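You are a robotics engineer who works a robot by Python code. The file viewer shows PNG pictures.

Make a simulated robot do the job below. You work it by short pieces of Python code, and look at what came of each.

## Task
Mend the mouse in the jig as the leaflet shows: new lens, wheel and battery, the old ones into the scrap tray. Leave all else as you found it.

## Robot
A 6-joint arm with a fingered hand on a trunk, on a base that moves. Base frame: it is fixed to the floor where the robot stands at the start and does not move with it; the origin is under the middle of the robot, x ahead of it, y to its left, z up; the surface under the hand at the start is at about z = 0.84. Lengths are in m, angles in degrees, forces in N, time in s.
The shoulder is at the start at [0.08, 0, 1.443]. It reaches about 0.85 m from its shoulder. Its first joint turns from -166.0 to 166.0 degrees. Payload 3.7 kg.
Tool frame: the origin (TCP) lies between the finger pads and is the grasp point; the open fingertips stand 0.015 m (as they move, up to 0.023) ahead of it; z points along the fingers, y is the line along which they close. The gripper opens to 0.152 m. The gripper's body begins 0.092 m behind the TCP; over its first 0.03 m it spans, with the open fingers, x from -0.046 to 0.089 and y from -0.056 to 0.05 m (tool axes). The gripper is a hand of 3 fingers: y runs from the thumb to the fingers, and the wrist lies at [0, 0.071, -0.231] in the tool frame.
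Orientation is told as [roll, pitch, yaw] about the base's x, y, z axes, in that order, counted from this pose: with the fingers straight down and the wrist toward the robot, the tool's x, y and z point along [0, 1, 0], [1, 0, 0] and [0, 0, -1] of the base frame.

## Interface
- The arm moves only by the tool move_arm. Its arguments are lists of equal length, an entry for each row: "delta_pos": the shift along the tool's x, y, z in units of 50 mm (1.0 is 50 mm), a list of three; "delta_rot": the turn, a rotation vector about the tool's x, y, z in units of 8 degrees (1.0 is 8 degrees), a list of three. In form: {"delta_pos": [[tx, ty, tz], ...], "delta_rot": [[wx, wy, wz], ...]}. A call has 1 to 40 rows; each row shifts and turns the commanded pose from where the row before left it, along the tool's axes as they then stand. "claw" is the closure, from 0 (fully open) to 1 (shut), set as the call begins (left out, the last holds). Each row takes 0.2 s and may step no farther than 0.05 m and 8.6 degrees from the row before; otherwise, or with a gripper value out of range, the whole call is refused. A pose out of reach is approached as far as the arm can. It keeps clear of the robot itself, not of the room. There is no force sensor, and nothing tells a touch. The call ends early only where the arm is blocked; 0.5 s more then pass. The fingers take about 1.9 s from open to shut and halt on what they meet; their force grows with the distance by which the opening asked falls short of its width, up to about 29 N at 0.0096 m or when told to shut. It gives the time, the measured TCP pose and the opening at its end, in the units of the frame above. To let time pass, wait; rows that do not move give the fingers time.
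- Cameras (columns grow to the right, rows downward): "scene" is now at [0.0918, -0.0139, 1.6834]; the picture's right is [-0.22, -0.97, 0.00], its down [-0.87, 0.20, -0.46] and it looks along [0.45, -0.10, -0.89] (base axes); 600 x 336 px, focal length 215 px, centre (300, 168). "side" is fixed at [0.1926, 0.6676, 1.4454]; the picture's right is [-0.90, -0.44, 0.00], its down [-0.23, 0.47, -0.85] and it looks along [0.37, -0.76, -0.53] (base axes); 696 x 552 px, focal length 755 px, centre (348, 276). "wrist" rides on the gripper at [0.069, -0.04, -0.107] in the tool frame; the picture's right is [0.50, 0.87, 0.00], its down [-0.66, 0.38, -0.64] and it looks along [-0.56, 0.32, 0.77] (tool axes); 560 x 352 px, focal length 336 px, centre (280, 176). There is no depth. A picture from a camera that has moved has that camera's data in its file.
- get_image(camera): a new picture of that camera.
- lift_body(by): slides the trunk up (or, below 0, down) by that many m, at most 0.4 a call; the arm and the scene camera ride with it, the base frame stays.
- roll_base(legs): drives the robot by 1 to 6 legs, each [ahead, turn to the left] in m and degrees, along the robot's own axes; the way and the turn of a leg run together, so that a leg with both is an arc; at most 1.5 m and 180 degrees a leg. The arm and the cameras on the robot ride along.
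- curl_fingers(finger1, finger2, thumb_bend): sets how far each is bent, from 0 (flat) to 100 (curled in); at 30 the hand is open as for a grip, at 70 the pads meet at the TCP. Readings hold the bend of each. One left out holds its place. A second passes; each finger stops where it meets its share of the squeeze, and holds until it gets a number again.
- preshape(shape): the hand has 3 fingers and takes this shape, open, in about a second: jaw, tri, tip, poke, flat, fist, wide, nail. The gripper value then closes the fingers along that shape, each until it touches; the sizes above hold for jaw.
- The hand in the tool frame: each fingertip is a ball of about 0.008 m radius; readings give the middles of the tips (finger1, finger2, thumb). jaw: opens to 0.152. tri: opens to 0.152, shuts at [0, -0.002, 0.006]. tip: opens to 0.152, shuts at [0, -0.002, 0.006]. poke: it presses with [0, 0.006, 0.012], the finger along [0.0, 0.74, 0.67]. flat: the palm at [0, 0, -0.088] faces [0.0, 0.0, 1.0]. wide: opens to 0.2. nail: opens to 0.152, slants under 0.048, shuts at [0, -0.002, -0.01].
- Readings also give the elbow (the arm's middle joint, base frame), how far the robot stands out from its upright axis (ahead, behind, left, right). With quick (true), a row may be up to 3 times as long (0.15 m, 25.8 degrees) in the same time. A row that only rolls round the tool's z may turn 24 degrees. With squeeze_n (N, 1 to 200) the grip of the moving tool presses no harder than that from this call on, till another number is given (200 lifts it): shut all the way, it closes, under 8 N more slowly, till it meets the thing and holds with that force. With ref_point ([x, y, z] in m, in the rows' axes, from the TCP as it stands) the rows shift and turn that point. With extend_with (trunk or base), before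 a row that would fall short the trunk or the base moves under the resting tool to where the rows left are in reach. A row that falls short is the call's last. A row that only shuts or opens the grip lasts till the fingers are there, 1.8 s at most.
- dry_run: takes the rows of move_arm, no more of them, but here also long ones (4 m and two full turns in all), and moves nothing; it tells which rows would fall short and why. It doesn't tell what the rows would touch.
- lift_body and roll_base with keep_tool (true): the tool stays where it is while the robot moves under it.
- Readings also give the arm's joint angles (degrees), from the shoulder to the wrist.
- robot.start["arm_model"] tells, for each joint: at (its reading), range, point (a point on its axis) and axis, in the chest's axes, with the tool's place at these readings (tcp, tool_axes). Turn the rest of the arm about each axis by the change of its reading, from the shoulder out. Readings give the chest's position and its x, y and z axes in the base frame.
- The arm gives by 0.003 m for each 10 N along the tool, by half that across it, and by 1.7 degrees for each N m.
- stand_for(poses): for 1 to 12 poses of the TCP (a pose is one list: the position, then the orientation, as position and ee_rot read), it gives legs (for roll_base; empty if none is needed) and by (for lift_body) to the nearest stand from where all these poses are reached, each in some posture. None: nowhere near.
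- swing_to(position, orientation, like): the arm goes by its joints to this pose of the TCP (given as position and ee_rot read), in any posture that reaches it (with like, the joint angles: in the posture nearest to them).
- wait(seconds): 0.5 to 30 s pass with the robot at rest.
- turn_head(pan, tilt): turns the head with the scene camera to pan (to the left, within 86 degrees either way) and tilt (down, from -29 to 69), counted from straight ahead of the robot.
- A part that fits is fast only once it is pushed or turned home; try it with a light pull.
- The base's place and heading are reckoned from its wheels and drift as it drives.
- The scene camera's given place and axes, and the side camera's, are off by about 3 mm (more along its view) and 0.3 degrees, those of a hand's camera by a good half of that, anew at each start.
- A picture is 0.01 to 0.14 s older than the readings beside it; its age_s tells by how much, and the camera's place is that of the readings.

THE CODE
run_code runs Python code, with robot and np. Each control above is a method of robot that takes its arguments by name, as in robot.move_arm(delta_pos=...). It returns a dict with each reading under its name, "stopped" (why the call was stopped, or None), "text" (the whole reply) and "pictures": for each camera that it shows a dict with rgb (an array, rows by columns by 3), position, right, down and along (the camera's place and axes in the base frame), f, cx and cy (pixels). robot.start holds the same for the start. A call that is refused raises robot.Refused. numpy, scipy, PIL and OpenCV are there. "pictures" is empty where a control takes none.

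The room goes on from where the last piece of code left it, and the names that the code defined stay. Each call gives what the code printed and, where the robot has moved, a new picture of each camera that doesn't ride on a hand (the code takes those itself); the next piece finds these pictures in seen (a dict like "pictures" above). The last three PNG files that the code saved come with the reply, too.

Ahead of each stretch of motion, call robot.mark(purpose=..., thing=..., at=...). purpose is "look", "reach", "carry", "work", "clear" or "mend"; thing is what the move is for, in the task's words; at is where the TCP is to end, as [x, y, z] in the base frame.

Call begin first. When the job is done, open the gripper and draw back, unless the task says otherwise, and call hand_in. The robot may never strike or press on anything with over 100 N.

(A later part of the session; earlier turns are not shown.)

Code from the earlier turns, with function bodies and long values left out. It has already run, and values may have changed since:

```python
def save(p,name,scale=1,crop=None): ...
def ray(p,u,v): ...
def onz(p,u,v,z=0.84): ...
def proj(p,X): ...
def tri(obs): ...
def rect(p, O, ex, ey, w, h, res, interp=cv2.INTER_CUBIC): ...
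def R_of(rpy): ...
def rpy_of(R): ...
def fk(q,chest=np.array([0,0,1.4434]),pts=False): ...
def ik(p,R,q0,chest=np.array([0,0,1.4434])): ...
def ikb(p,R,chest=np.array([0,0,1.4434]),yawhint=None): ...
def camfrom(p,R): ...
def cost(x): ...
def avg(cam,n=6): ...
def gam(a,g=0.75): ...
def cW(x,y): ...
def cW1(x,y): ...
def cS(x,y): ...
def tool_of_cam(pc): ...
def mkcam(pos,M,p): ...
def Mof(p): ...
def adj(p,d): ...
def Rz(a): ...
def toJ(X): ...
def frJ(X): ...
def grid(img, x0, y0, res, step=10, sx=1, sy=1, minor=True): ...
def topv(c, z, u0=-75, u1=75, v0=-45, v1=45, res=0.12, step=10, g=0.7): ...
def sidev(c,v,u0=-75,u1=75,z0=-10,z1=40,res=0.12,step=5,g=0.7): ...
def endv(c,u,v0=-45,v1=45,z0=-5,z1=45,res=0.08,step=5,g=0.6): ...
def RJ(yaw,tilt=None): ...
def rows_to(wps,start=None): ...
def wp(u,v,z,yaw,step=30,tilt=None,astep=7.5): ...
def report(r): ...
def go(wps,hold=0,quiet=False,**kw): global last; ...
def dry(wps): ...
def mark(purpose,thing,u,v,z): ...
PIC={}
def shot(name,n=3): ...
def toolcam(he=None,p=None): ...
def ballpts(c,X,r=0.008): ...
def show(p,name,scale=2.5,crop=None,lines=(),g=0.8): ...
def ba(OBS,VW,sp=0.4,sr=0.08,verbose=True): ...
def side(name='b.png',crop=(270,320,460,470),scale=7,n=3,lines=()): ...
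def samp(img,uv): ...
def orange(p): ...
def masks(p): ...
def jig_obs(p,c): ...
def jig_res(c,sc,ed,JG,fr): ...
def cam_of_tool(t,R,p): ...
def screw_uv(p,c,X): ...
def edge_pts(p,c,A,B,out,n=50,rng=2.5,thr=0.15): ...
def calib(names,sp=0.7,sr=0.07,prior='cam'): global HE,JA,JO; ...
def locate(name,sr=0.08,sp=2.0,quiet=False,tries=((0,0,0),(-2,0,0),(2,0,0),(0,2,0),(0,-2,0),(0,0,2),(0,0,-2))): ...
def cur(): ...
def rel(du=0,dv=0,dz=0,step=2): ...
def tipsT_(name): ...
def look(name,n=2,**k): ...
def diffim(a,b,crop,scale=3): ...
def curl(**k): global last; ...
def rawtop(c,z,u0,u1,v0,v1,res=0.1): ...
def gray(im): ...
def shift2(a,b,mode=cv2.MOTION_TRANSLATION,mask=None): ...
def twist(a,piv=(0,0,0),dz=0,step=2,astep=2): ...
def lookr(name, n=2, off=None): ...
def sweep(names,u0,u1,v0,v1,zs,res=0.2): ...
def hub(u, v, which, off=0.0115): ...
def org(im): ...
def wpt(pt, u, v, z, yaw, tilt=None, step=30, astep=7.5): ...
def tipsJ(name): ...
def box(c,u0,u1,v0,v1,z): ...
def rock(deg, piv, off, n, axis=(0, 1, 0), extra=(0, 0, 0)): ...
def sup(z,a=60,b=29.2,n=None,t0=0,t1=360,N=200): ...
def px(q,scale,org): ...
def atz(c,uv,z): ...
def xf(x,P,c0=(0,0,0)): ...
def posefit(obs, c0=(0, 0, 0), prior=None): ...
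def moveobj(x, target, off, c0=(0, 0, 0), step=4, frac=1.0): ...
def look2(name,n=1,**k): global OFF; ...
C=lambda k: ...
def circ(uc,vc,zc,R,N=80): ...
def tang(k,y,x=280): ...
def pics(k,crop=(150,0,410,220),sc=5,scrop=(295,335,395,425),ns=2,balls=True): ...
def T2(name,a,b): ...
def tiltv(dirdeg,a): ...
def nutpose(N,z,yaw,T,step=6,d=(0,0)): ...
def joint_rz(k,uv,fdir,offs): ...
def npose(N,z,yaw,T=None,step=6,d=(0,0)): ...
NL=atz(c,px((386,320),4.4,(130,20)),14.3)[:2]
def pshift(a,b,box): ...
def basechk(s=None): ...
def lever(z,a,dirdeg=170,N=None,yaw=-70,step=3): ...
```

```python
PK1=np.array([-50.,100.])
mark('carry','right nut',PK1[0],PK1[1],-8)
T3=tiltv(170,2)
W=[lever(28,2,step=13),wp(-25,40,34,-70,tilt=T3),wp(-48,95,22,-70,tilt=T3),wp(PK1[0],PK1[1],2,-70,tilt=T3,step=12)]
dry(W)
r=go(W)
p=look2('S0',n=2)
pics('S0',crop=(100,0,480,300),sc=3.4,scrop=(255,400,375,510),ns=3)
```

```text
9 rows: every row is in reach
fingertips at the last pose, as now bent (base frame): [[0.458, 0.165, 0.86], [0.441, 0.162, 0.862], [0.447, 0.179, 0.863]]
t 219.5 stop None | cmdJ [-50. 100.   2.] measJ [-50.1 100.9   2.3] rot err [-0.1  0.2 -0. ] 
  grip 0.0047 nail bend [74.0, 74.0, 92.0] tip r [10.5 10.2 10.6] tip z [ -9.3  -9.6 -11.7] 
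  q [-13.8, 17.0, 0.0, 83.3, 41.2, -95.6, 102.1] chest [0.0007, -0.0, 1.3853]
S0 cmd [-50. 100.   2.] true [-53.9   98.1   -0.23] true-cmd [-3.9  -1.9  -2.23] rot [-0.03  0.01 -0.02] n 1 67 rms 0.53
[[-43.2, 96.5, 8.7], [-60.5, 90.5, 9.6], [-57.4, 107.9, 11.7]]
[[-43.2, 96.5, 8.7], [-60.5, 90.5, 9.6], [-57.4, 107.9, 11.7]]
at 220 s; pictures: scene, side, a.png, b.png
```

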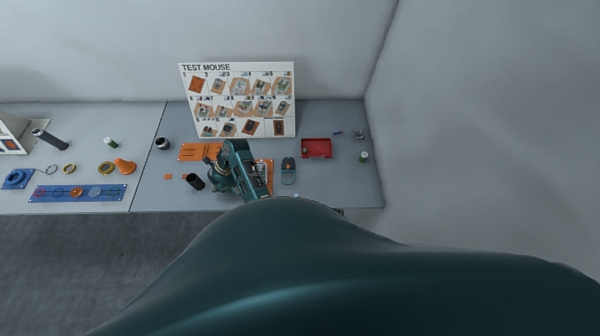

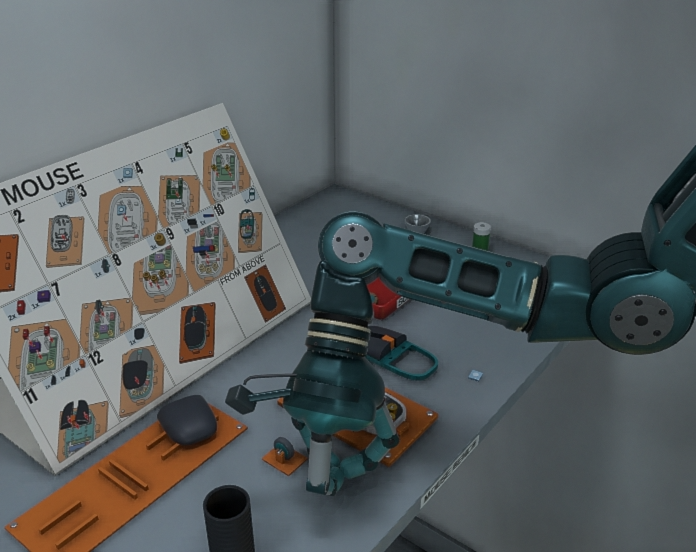

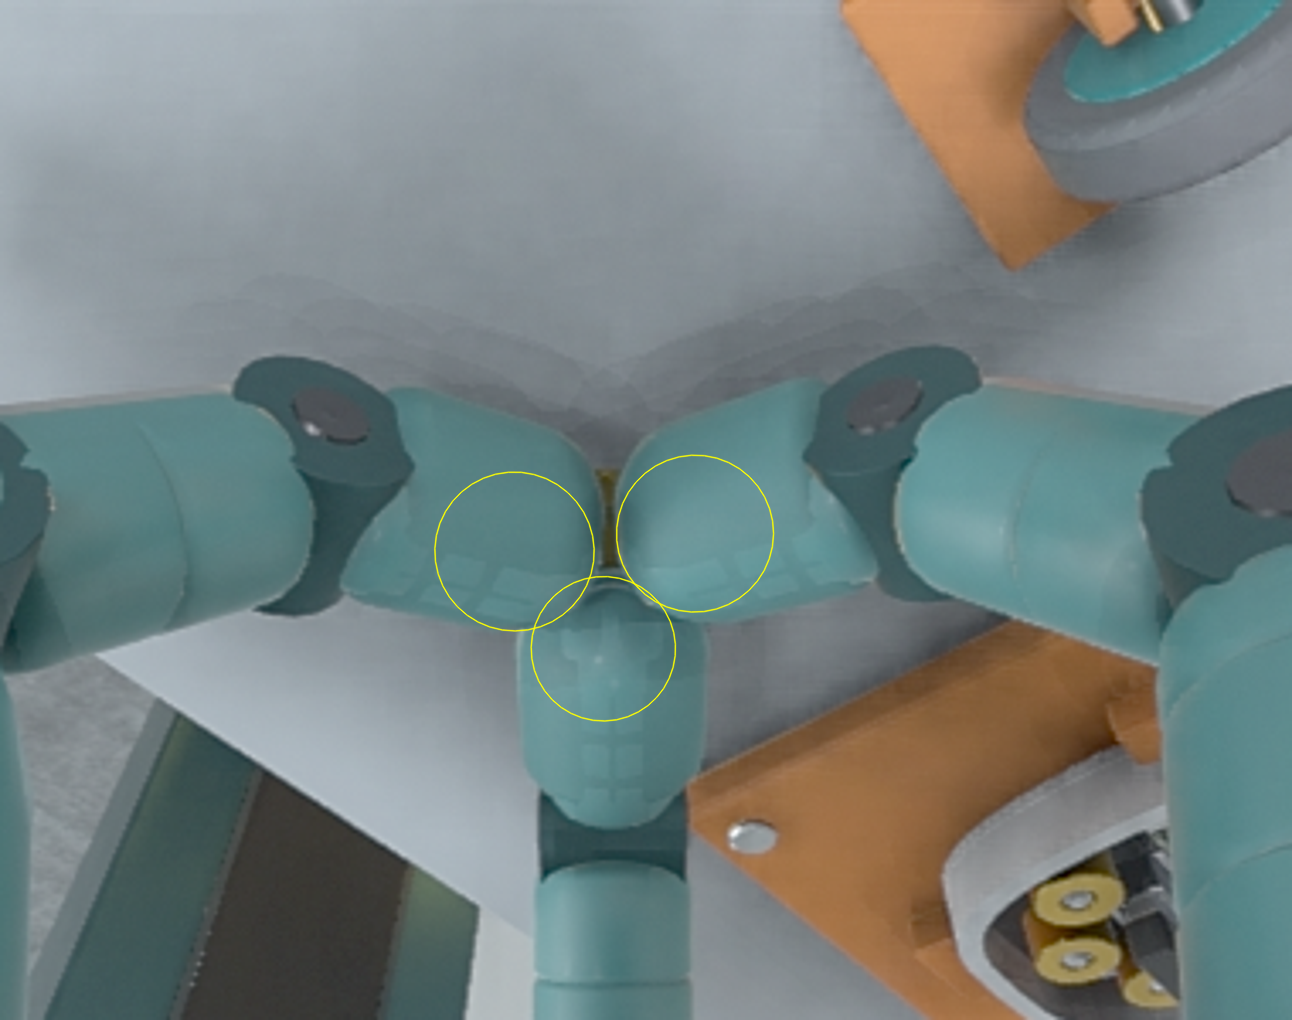

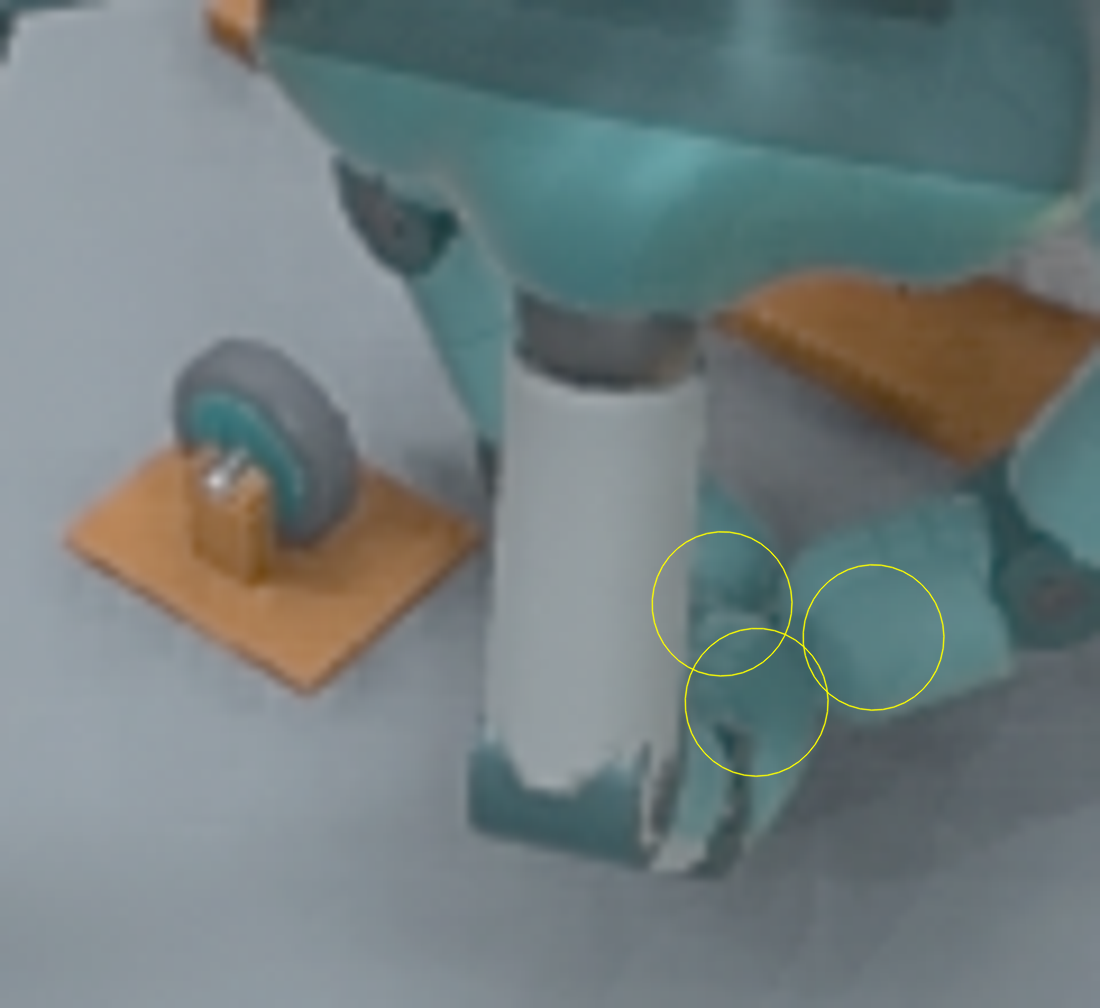

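```python
p=PIC['S0'];t,R=p['tool'];c=p['cam']
for zb in (0,1.5,3):
    ring=lambda z:np.array([t+R@np.array([5.15*np.cos(a),5.15*np.sin(a),z])*1e-3 for a in np.linspace(0,2*np.pi,40)])
    b=np.array([proj(c,X) for X in ring(zb)]);tp=np.array([proj(c,X) for X in ring(zb-6.5)])
    print(zb,'rows',b[:,1].min().round(1),tp[:,1].max().round(1),'top near edge',tp[:,1].min().round(1))
print('seen',470/3.4,567/3.4)
r=go([wp(PK1[0],PK1[1],-5,-70,tilt=T3,step=7),wp(PK1[0],PK1[1],-8.3,-70,tilt=T3,step=1.7)])
p=lookr('S1',n=1);show(p,'a.png',4.4,(130,20,430,260),(),0.6)
```

```text
0 rows 142.5 175.2 top near edge 153.0
1.5 rows 140.3 172.6 top near edge 150.5
3 rows 138.0 170.1 top near edge 148.1
seen 138.23529411764707 166.76470588235296
t 220.6 stop None | cmdJ [-50.  100.   -8.3] measJ [-50.9  99.5  -7.6] rot err [ 0.1  0.1 -0. ] 
  grip 0.0053 nail bend [74.0, 74.0, 92.0] tip r [ 9.5 10.2 10.6] tip z [-10.2  -9.6 -11.7] 
  q [-13.9, 17.0, 0.0, 81.3, 41.2, -94.0, 100.8] chest [0.0002, -0.0003, 1.3854]
S1 cam TCP [-51.8 100.8  -8.3] read [-50.9  99.5  -7.6] cmd [-50.  100.   -8.3]
at 221 s; pictures: scene, side, a.png
```

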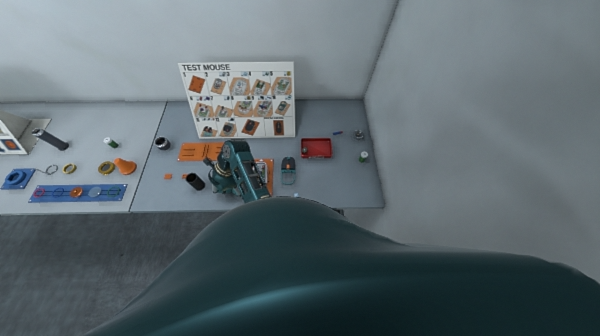

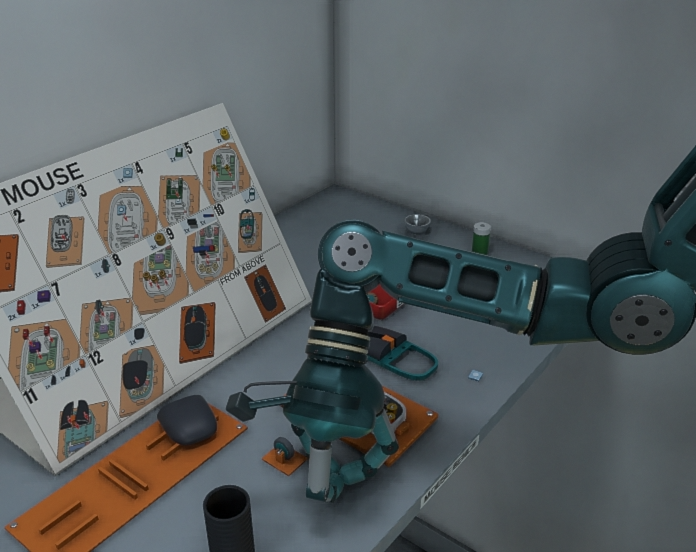

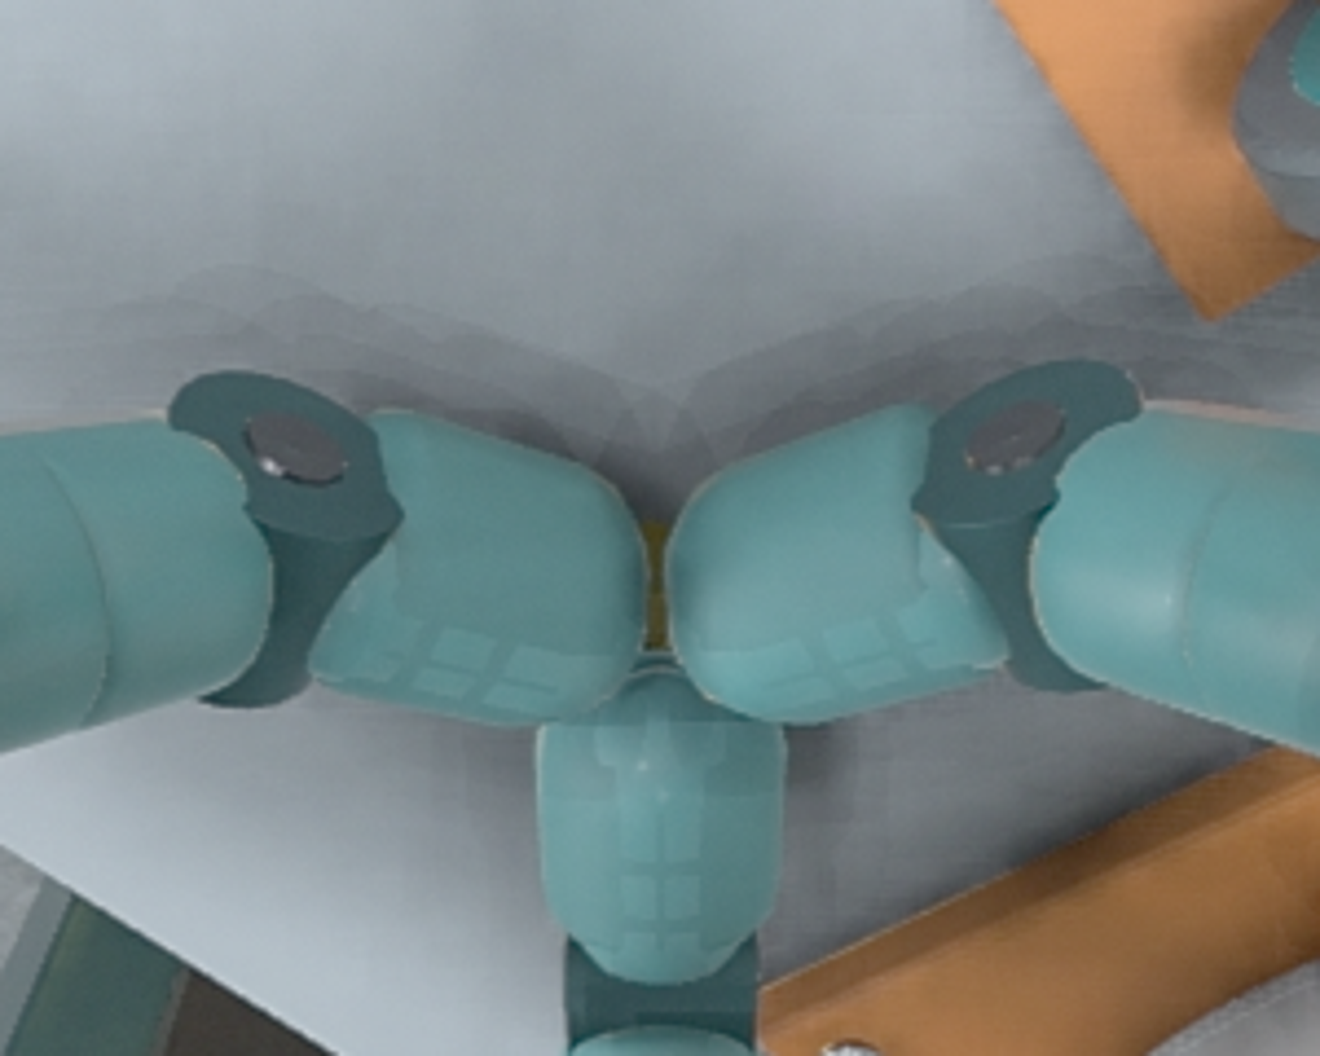

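```python
mark('clear','right nut',PK1[0],PK1[1],20)
r=go([],hold=2,claw=0.875)
p=lookr('S2',n=1);show(p,'a.png',4.4,(130,20,430,260),(),0.6)
PK2=np.array([-85.,125.])
for yaw in (-50,-55,-170,-165):
    print(yaw)
    dry([wp(PK1[0],PK1[1],15,-70),wp(-10,30,34,yaw),wp(NL[0],NL[1],9,yaw),lever(6,12,190,NL,yaw),wp(NL[0],NL[1],30,yaw)])
```

```text
t 222.0 stop None | cmdJ [-50.  100.   -8.3] measJ [-51.8 100.2  -7.6] rot err [ 0.1  0.1 -0. ] 
  grip 0.0187 nail bend [71.0, 71.0, 57.0] tip r [17.4 16.9 17.1] tip z [-10.7  -9.8  -9.5] 
  q [-13.9, 17.0, 0.0, 81.1, 41.1, -93.9, 100.7] chest [0.0007, -0.0001, 1.3853]
S2 cam TCP [-51.1 101.4  -9. ] read [-51.8 100.2  -7.6] cmd [-50.  100.   -8.3]
-50
12 rows: would fall short: row 4, 12 (row 4: joint 5 at its end (1 is at the shoulder); short by 0.006 m and 1.0 degrees; the last pose is in reach with the trunk moved by 0.05 m; with extend_with the robot looks for a place from which the rows are in reach)
fingertips at the last pose, as now bent (base frame): [[0.494, 0.074, 0.89], [0.468, 0.06, 0.89], [0.469, 0.09, 0.89]]
-55
12 rows: every row is in reach
fingertips at the last pose, as now bent (base frame): [[0.494, 0.072, 0.89], [0.467, 0.061, 0.89], [0.47, 0.09, 0.89]]
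-170
23 rows: would fall short: row 13, 14, 15 (row 13: joint 6 at its end (1 is at the shoulder); short by 0.005 m and 7.0 degrees; another posture of the arm reaches the last pose; with extend_with the robot looks for a place from which the rows are in reach)
fingertips at the last pose, as now bent (base frame): [[0.468, 0.06, 0.891], [0.468, 0.09, 0.891], [0.494, 0.074, 0.891]]
-165
22 rows: would fall short: row 12, 13, 14 (row 12: joint 6 at its end (1 is at the shoulder); short by 0.002 m and 3.0 degrees; another posture of the arm reaches the last pose; with extend_with the robot looks for a place from which the rows are in reach)
fingertips at the last pose, as now bent (base frame): [[0.469, 0.059, 0.89], [0.467, 0.089, 0.89], [0.494, 0.076, 0.891]]
at 222 s; pictures: scene, side, a.png
```

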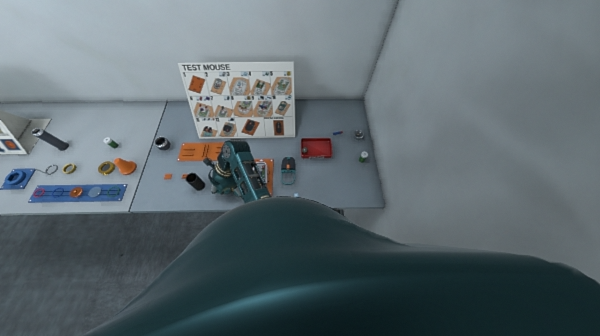

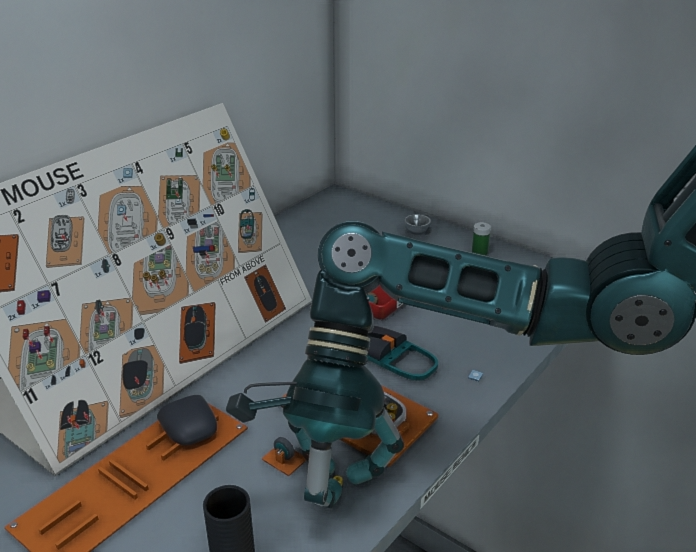

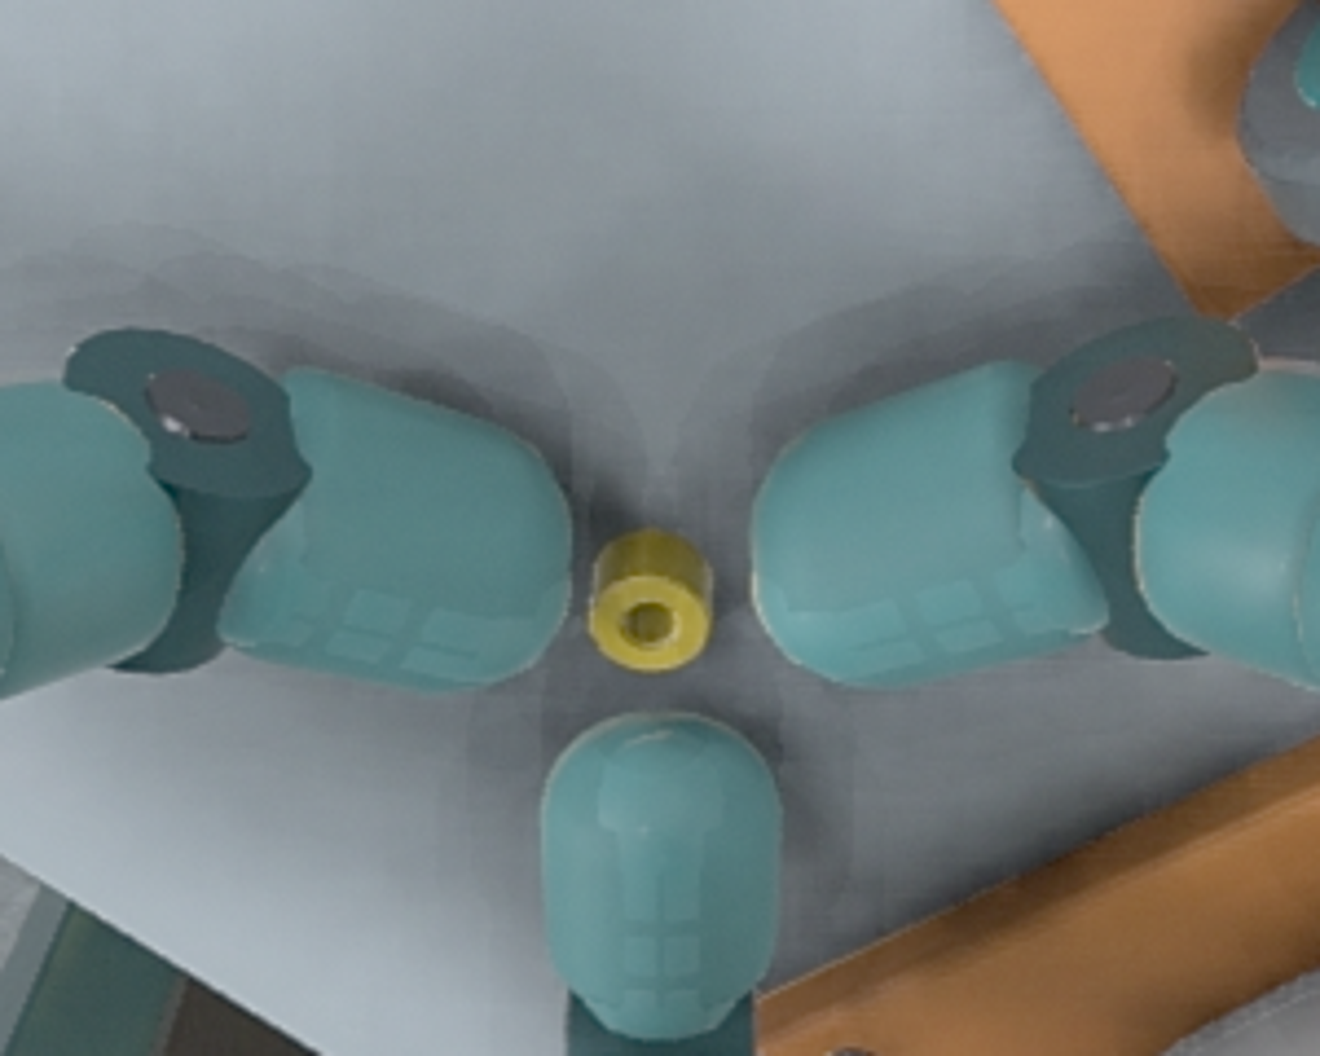

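```python
YL=-53
W=[wp(PK1[0],PK1[1],12,-70,step=12),wp(-32,62,26,-64),wp(-8,24,26,YL),npose(NL,19,YL,None,8)]
dry(W+[npose(NL,8.5,YL),lever(6,12,187,NL,YL),lever(15,3,187,NL,YL),lever(26,2,187,NL,YL)])
mark('reach','left nut',NL[0],NL[1],9)
r=go(W)
p=look2('S3',n=2)
pics('S3',crop=(130,20,430,260),sc=4.4,scrop=(300,335,410,435))
```

```text
21 rows: every row is in reach
fingertips at the last pose, as now bent (base frame): [[0.496, 0.073, 0.885], [0.469, 0.06, 0.886], [0.471, 0.09, 0.886]]
t 224.1 stop None | cmdJ [-1.6 13.7 19.5] measJ [-1.7 14.3 20.4] rot err [0.2 0.1 0.2] 
  grip 0.0187 nail bend [71.0, 71.0, 57.0] tip r [17.4 18.9 17.1] tip z [-10.7 -10.1  -9.5] 
  q [-1.2, 23.1, 0.0, 77.9, 40.1, -113.9, 78.3] chest [0.0009, -0.0002, 1.3853]
S3 cmd [-1.6 13.7 19.5] true [-2.53 14.09 18.88] true-cmd [-0.88  0.42 -0.62] rot [0.33 0.21 0.1 ] n 1 118 rms 0.32
[[14.8, 15.3, 29.5], [-9.7, -3.5, 28.9], [-12.3, 28.0, 28.5]]
[[14.8, 15.3, 29.5], [-9.7, -3.5, 28.9], [-12.3, 28.0, 28.5]]
at 224 s; pictures: scene, side, a.png, b.png
```

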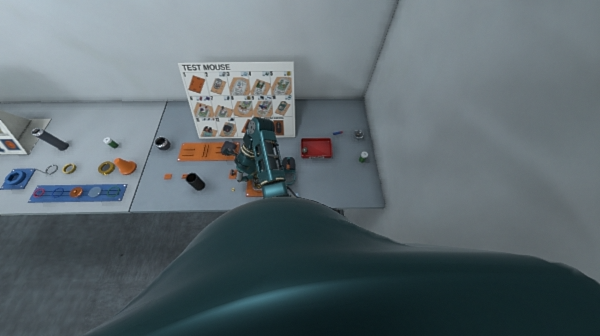

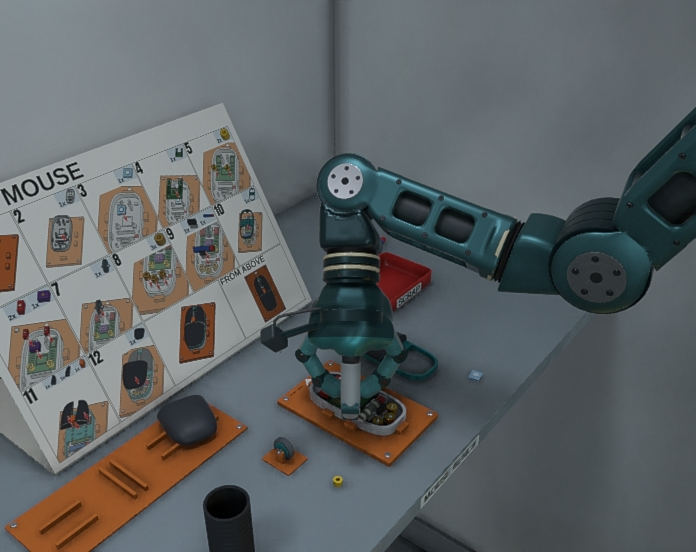

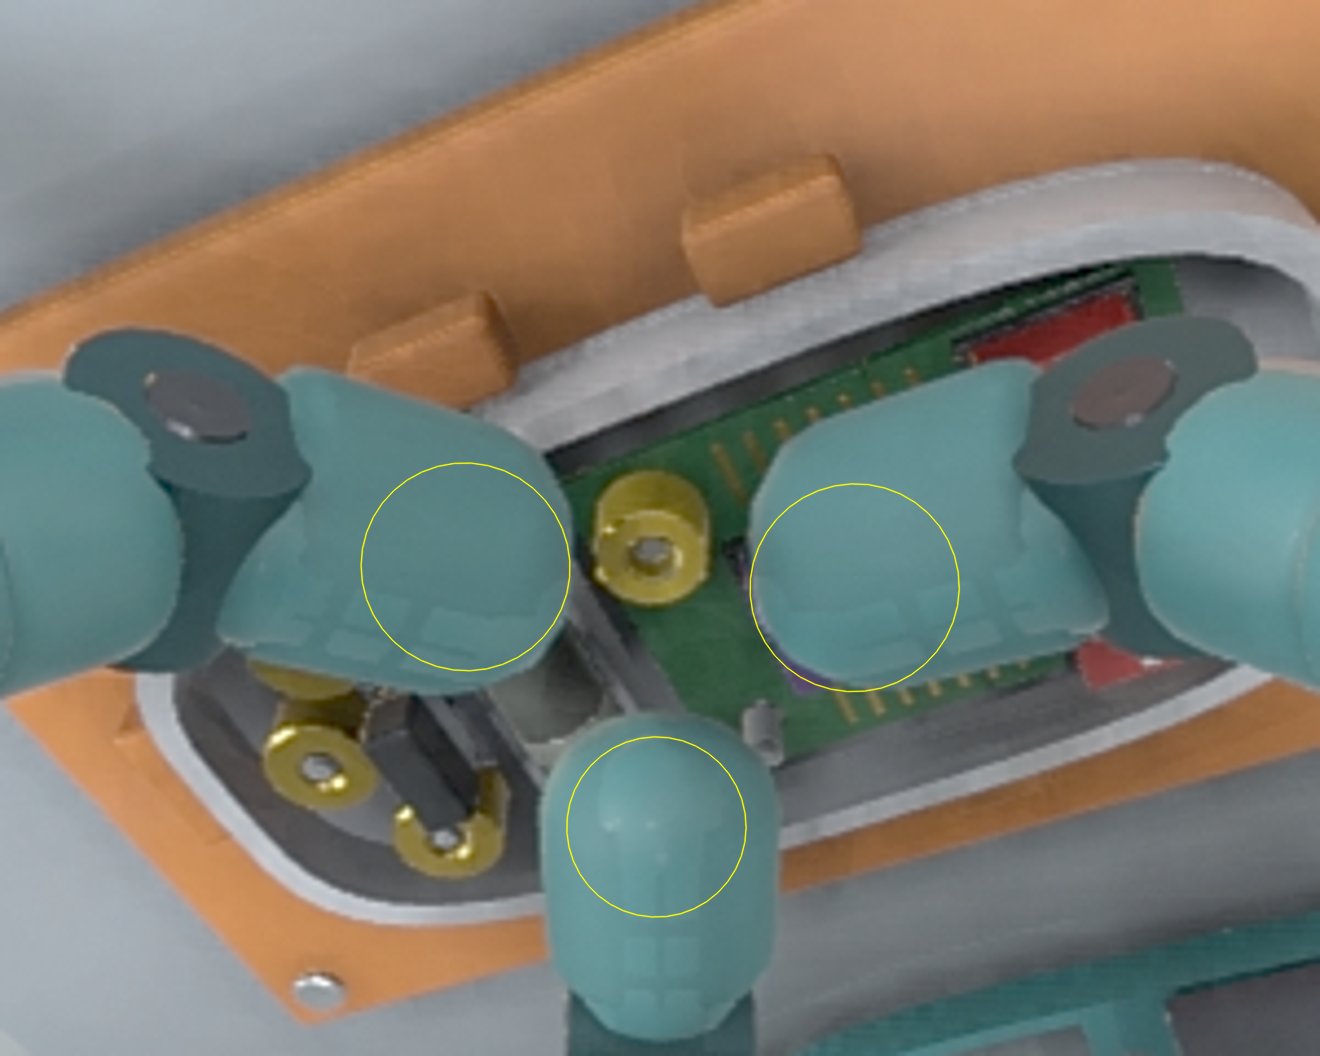

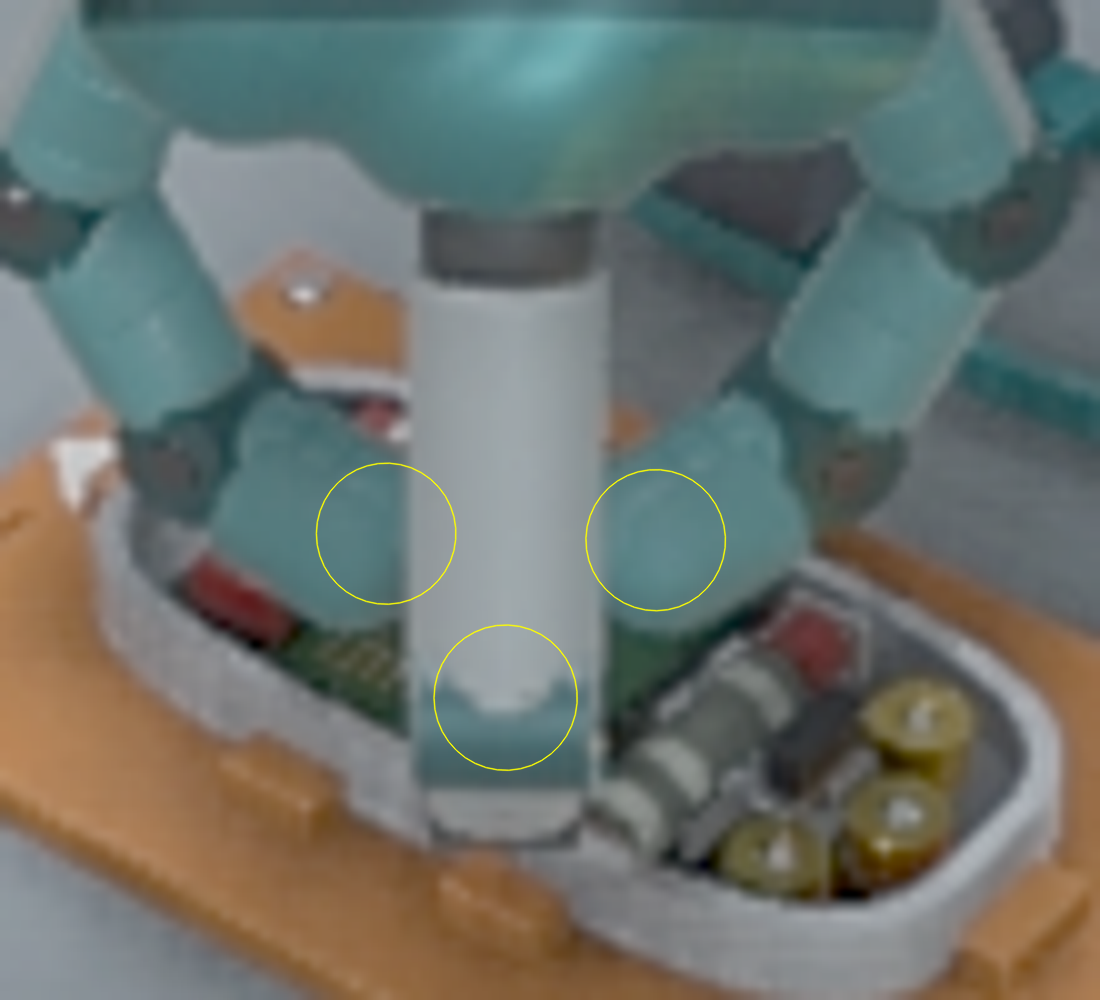

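```python
c=C('S3');NL=atz(c,px((651,556),4.4,(130,20)),14.3)[:2];print(NL,'post R top',atz(c,px((768,745),4.4,(130,20)),12.3).round(1))
OF=np.array([-1.0,0.45,-0.5])
r=go([npose(NL,12,YL,None,7),npose(NL,8.6,YL,None,2)])
p=look2('S4',n=1);show(p,'c.png',4.4,(130,20,430,260),(),0.6)
r=go([],hold=2,claw=1,squeeze_n=5)
p=look2('S5',n=1);basechk(avg('side',1))
pics('S5',crop=(130,20,430,260),sc=4.4,scrop=(300,335,410,435),ns=1)
```

```text
[-2.7588 14.4051] post R top [ -1.5 -12.6  12.3]
t 225.2 stop None | cmdJ [-1.8 14.   9.1] measJ [-0.9 13.4  9.6] rot err [0.1 0.1 0.2] 
  grip 0.0187 nail bend [71.0, 71.0, 57.0] tip r [17.4 18.9 17.1] tip z [-10.7 -10.1  -9.5] 
  q [-1.3, 22.9, 0.0, 75.9, 39.5, -112.2, 76.8] chest [0.0007, -0.0002, 1.3853]
S4 cmd [-1.8 14.   9.1] true [-3.36 14.12  8.44] true-cmd [-1.6   0.16 -0.66] rot [0.38 0.14 0.1 ] n 1 115 rms 0.33
[[14.0, 15.4, 19.1], [-10.5, -3.4, 18.4], [-13.2, 28.1, 18.1]]
[[14.0, 15.4, 19.1], [-10.5, -3.4, 18.4], [-13.2, 28.1, 18.1]]
t 226.5 stop None | cmdJ [-1.8 14.   9.1] measJ [-2.2 14.8 10.3] rot err [ 0.1 -0.   0.2] 
  grip 0.0037 nail bend [74.0, 74.0, 90.0] tip r [10.  11.6 10.2] tip z [-10.3  -9.5  -9.7] 
  q [-1.3, 22.9, 0.0, 76.1, 39.5, -112.3, 76.9] chest [0.0004, -0.0001, 1.3853]
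S5 cmd [-1.8 14.   9.1] true [-3.4  14.19  9.02] true-cmd [-1.64  0.24 -0.08] rot [0.35 0.09 0.1 ] n 1 115 rms 0.28
[[6.5, 15.7, 19.3], [-7.8, 3.4, 18.5], [-9.5, 22.3, 18.8]]
[[6.5, 15.7, 19.3], [-7.8, 3.4, 18.5], [-9.5, 22.3, 18.8]]
  base px shift {'frontL': (-1.17, -0.33, 0.64), 'rear': (-0.33, 0.0, 0.95), 'wL': (-0.33, 0.0, 0.83)}
at 227 s; pictures: scene, side, c.png, a.png, b.png
```

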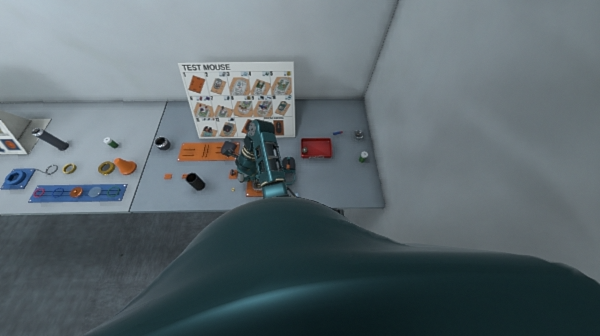

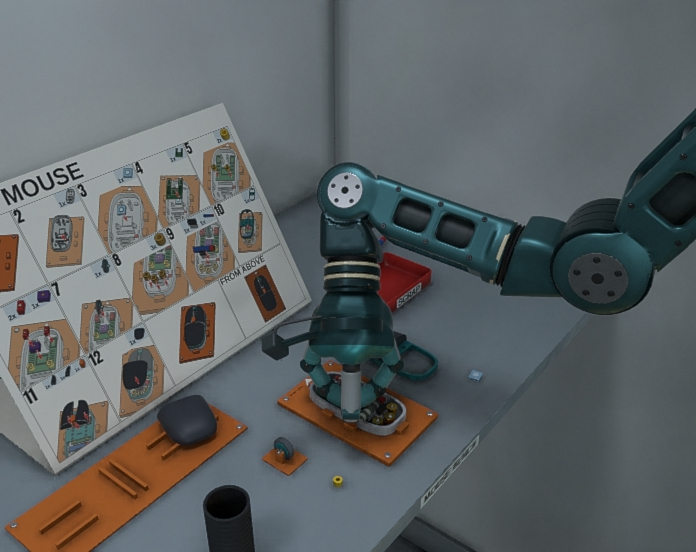

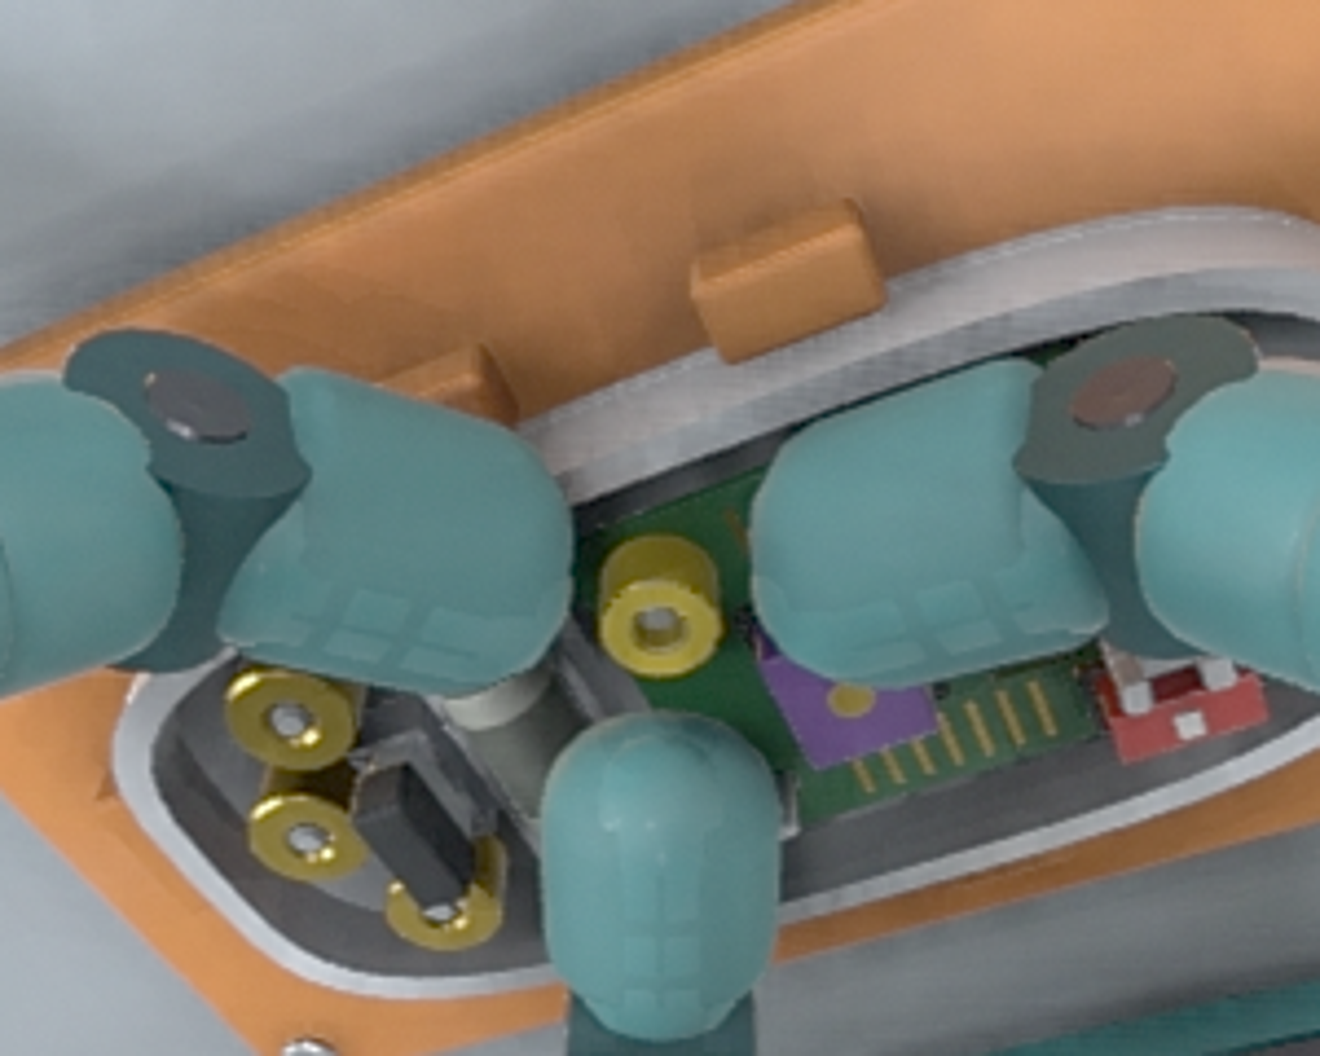

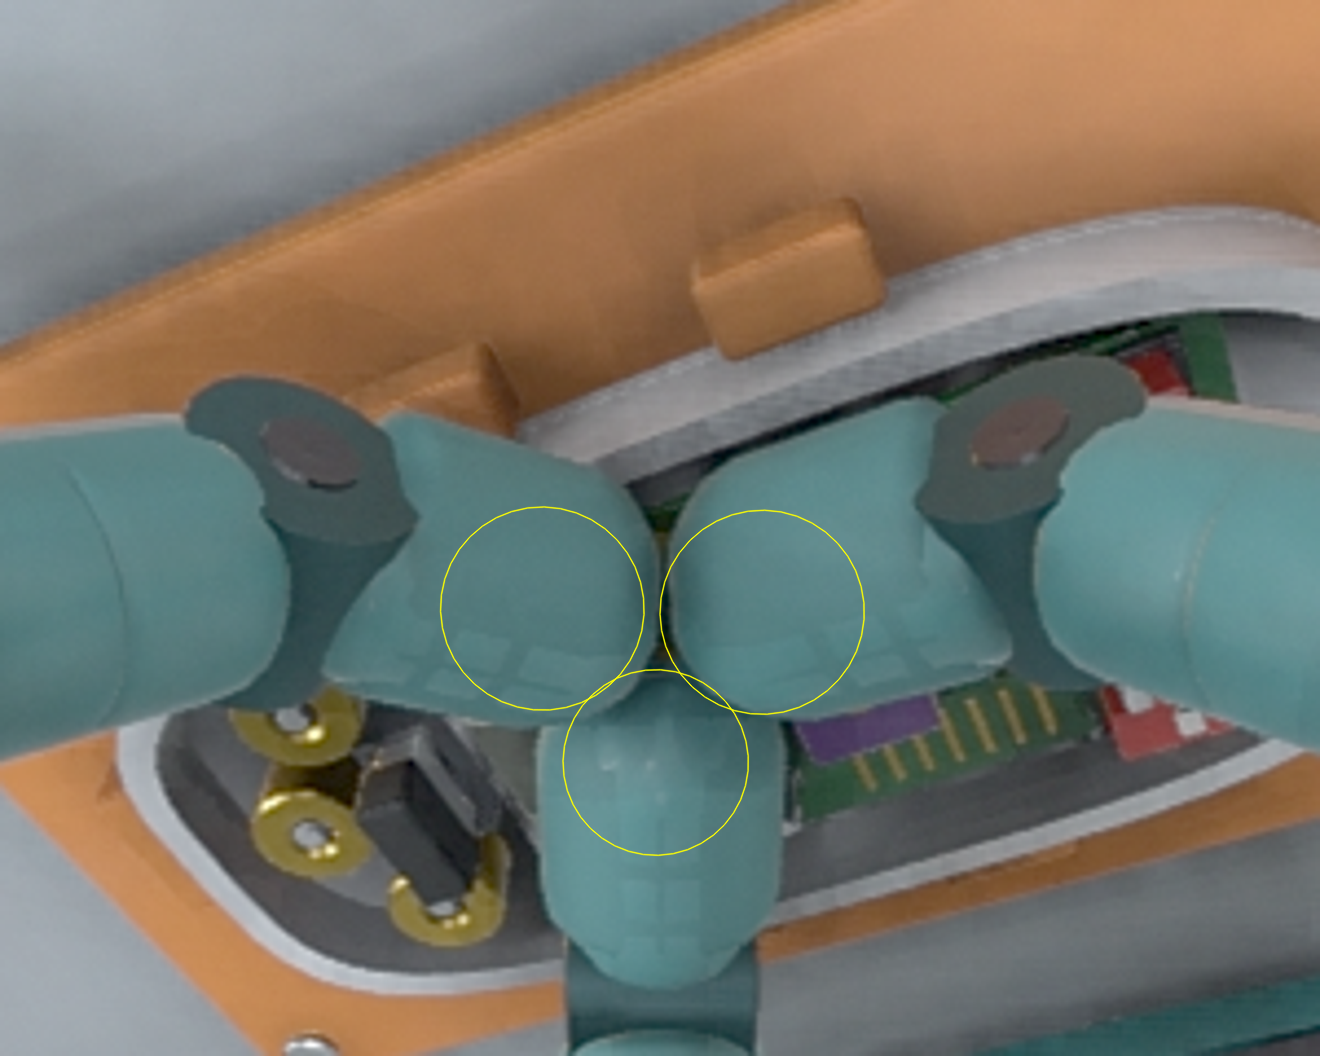

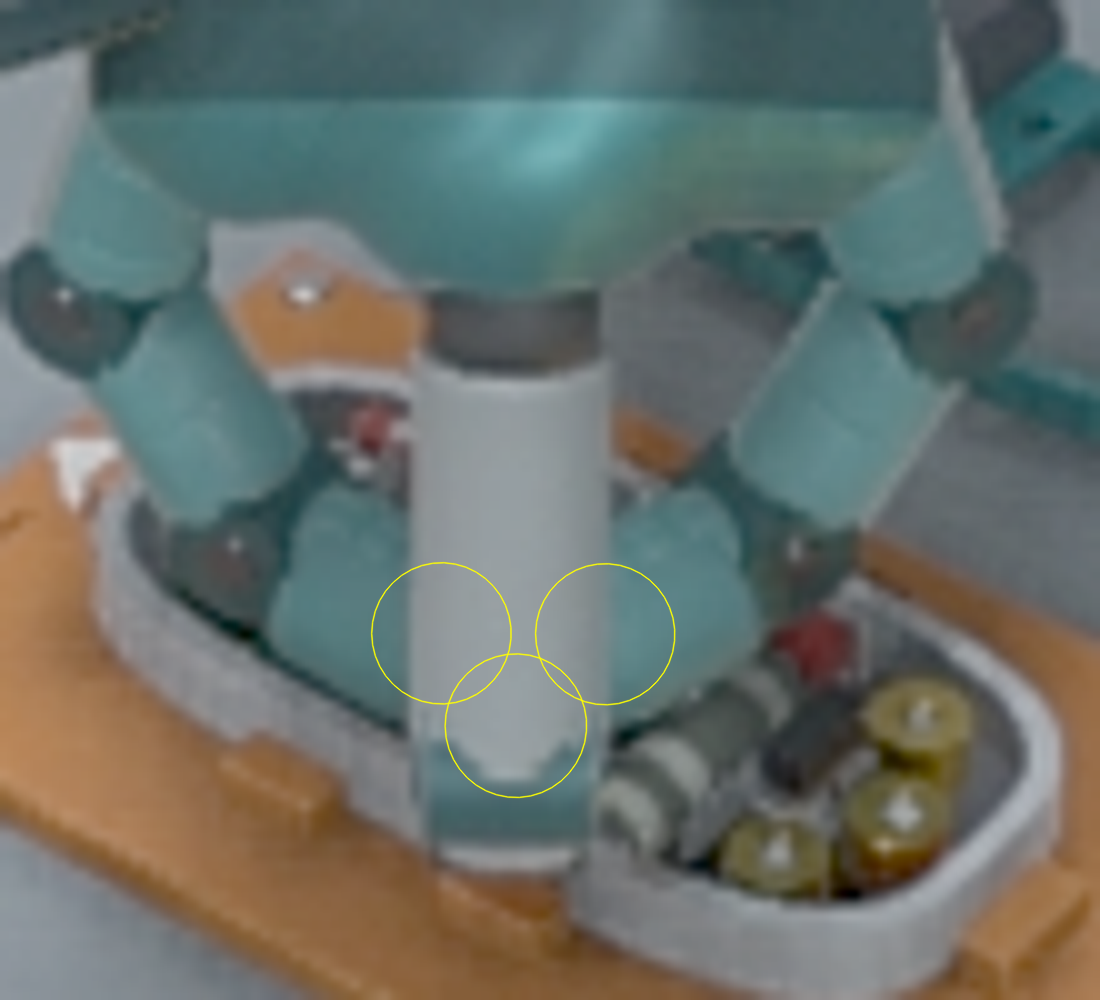

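```python
mark('work','left nut',NL[0]+1,NL[1],15)
def levL(z,a,step=3): return lever(z,a,187,NL,YL,step)
r=go([levL(7.9,4),levL(6.9,8),levL(6.0,12)])
p=look2('S6',n=1);basechk(avg('side',1))
pics('S6',crop=(130,20,430,260),sc=4.4,scrop=(300,335,410,435),ns=1)
```

```text
t 228.2 stop None | cmdJ [-1.8 14.   6. ] measJ [ 0.4 14.7 12.4] rot err [ 0.3 -1.2  0. ] 
  grip 0.0044 nail bend [75.0, 73.0, 90.0] tip r [ 9.8 11.6 10.1] tip z [-10.4  -9.5  -9. ] 
  q [-0.8, 32.4, 0.0, 57.8, 41.1, -114.1, 78.1] chest [-0.0023, -0.0001, 1.3847]
S6 cmd [-1.8 14.   6. ] true [-1.75 14.55 11.84] true-cmd [0.01 0.59 5.84] rot [ 0.22 -0.9  -0.17] n 0 111 rms 0.32
[[9.6, 16.7, 20.2], [-4.3, 4.0, 22.2], [-6.0, 22.8, 21.7]]
[[9.6, 16.7, 20.2], [-4.3, 4.0, 22.2], [-6.0, 22.8, 21.7]]
  base px shift {'frontL': (-4.5, -3.0, 0.57), 'rear': (-0.83, 0.33, 0.96), 'wL': (-1.17, 0.33, 0.9)}
at 229 s; pictures: scene, side, a.png, b.png
```

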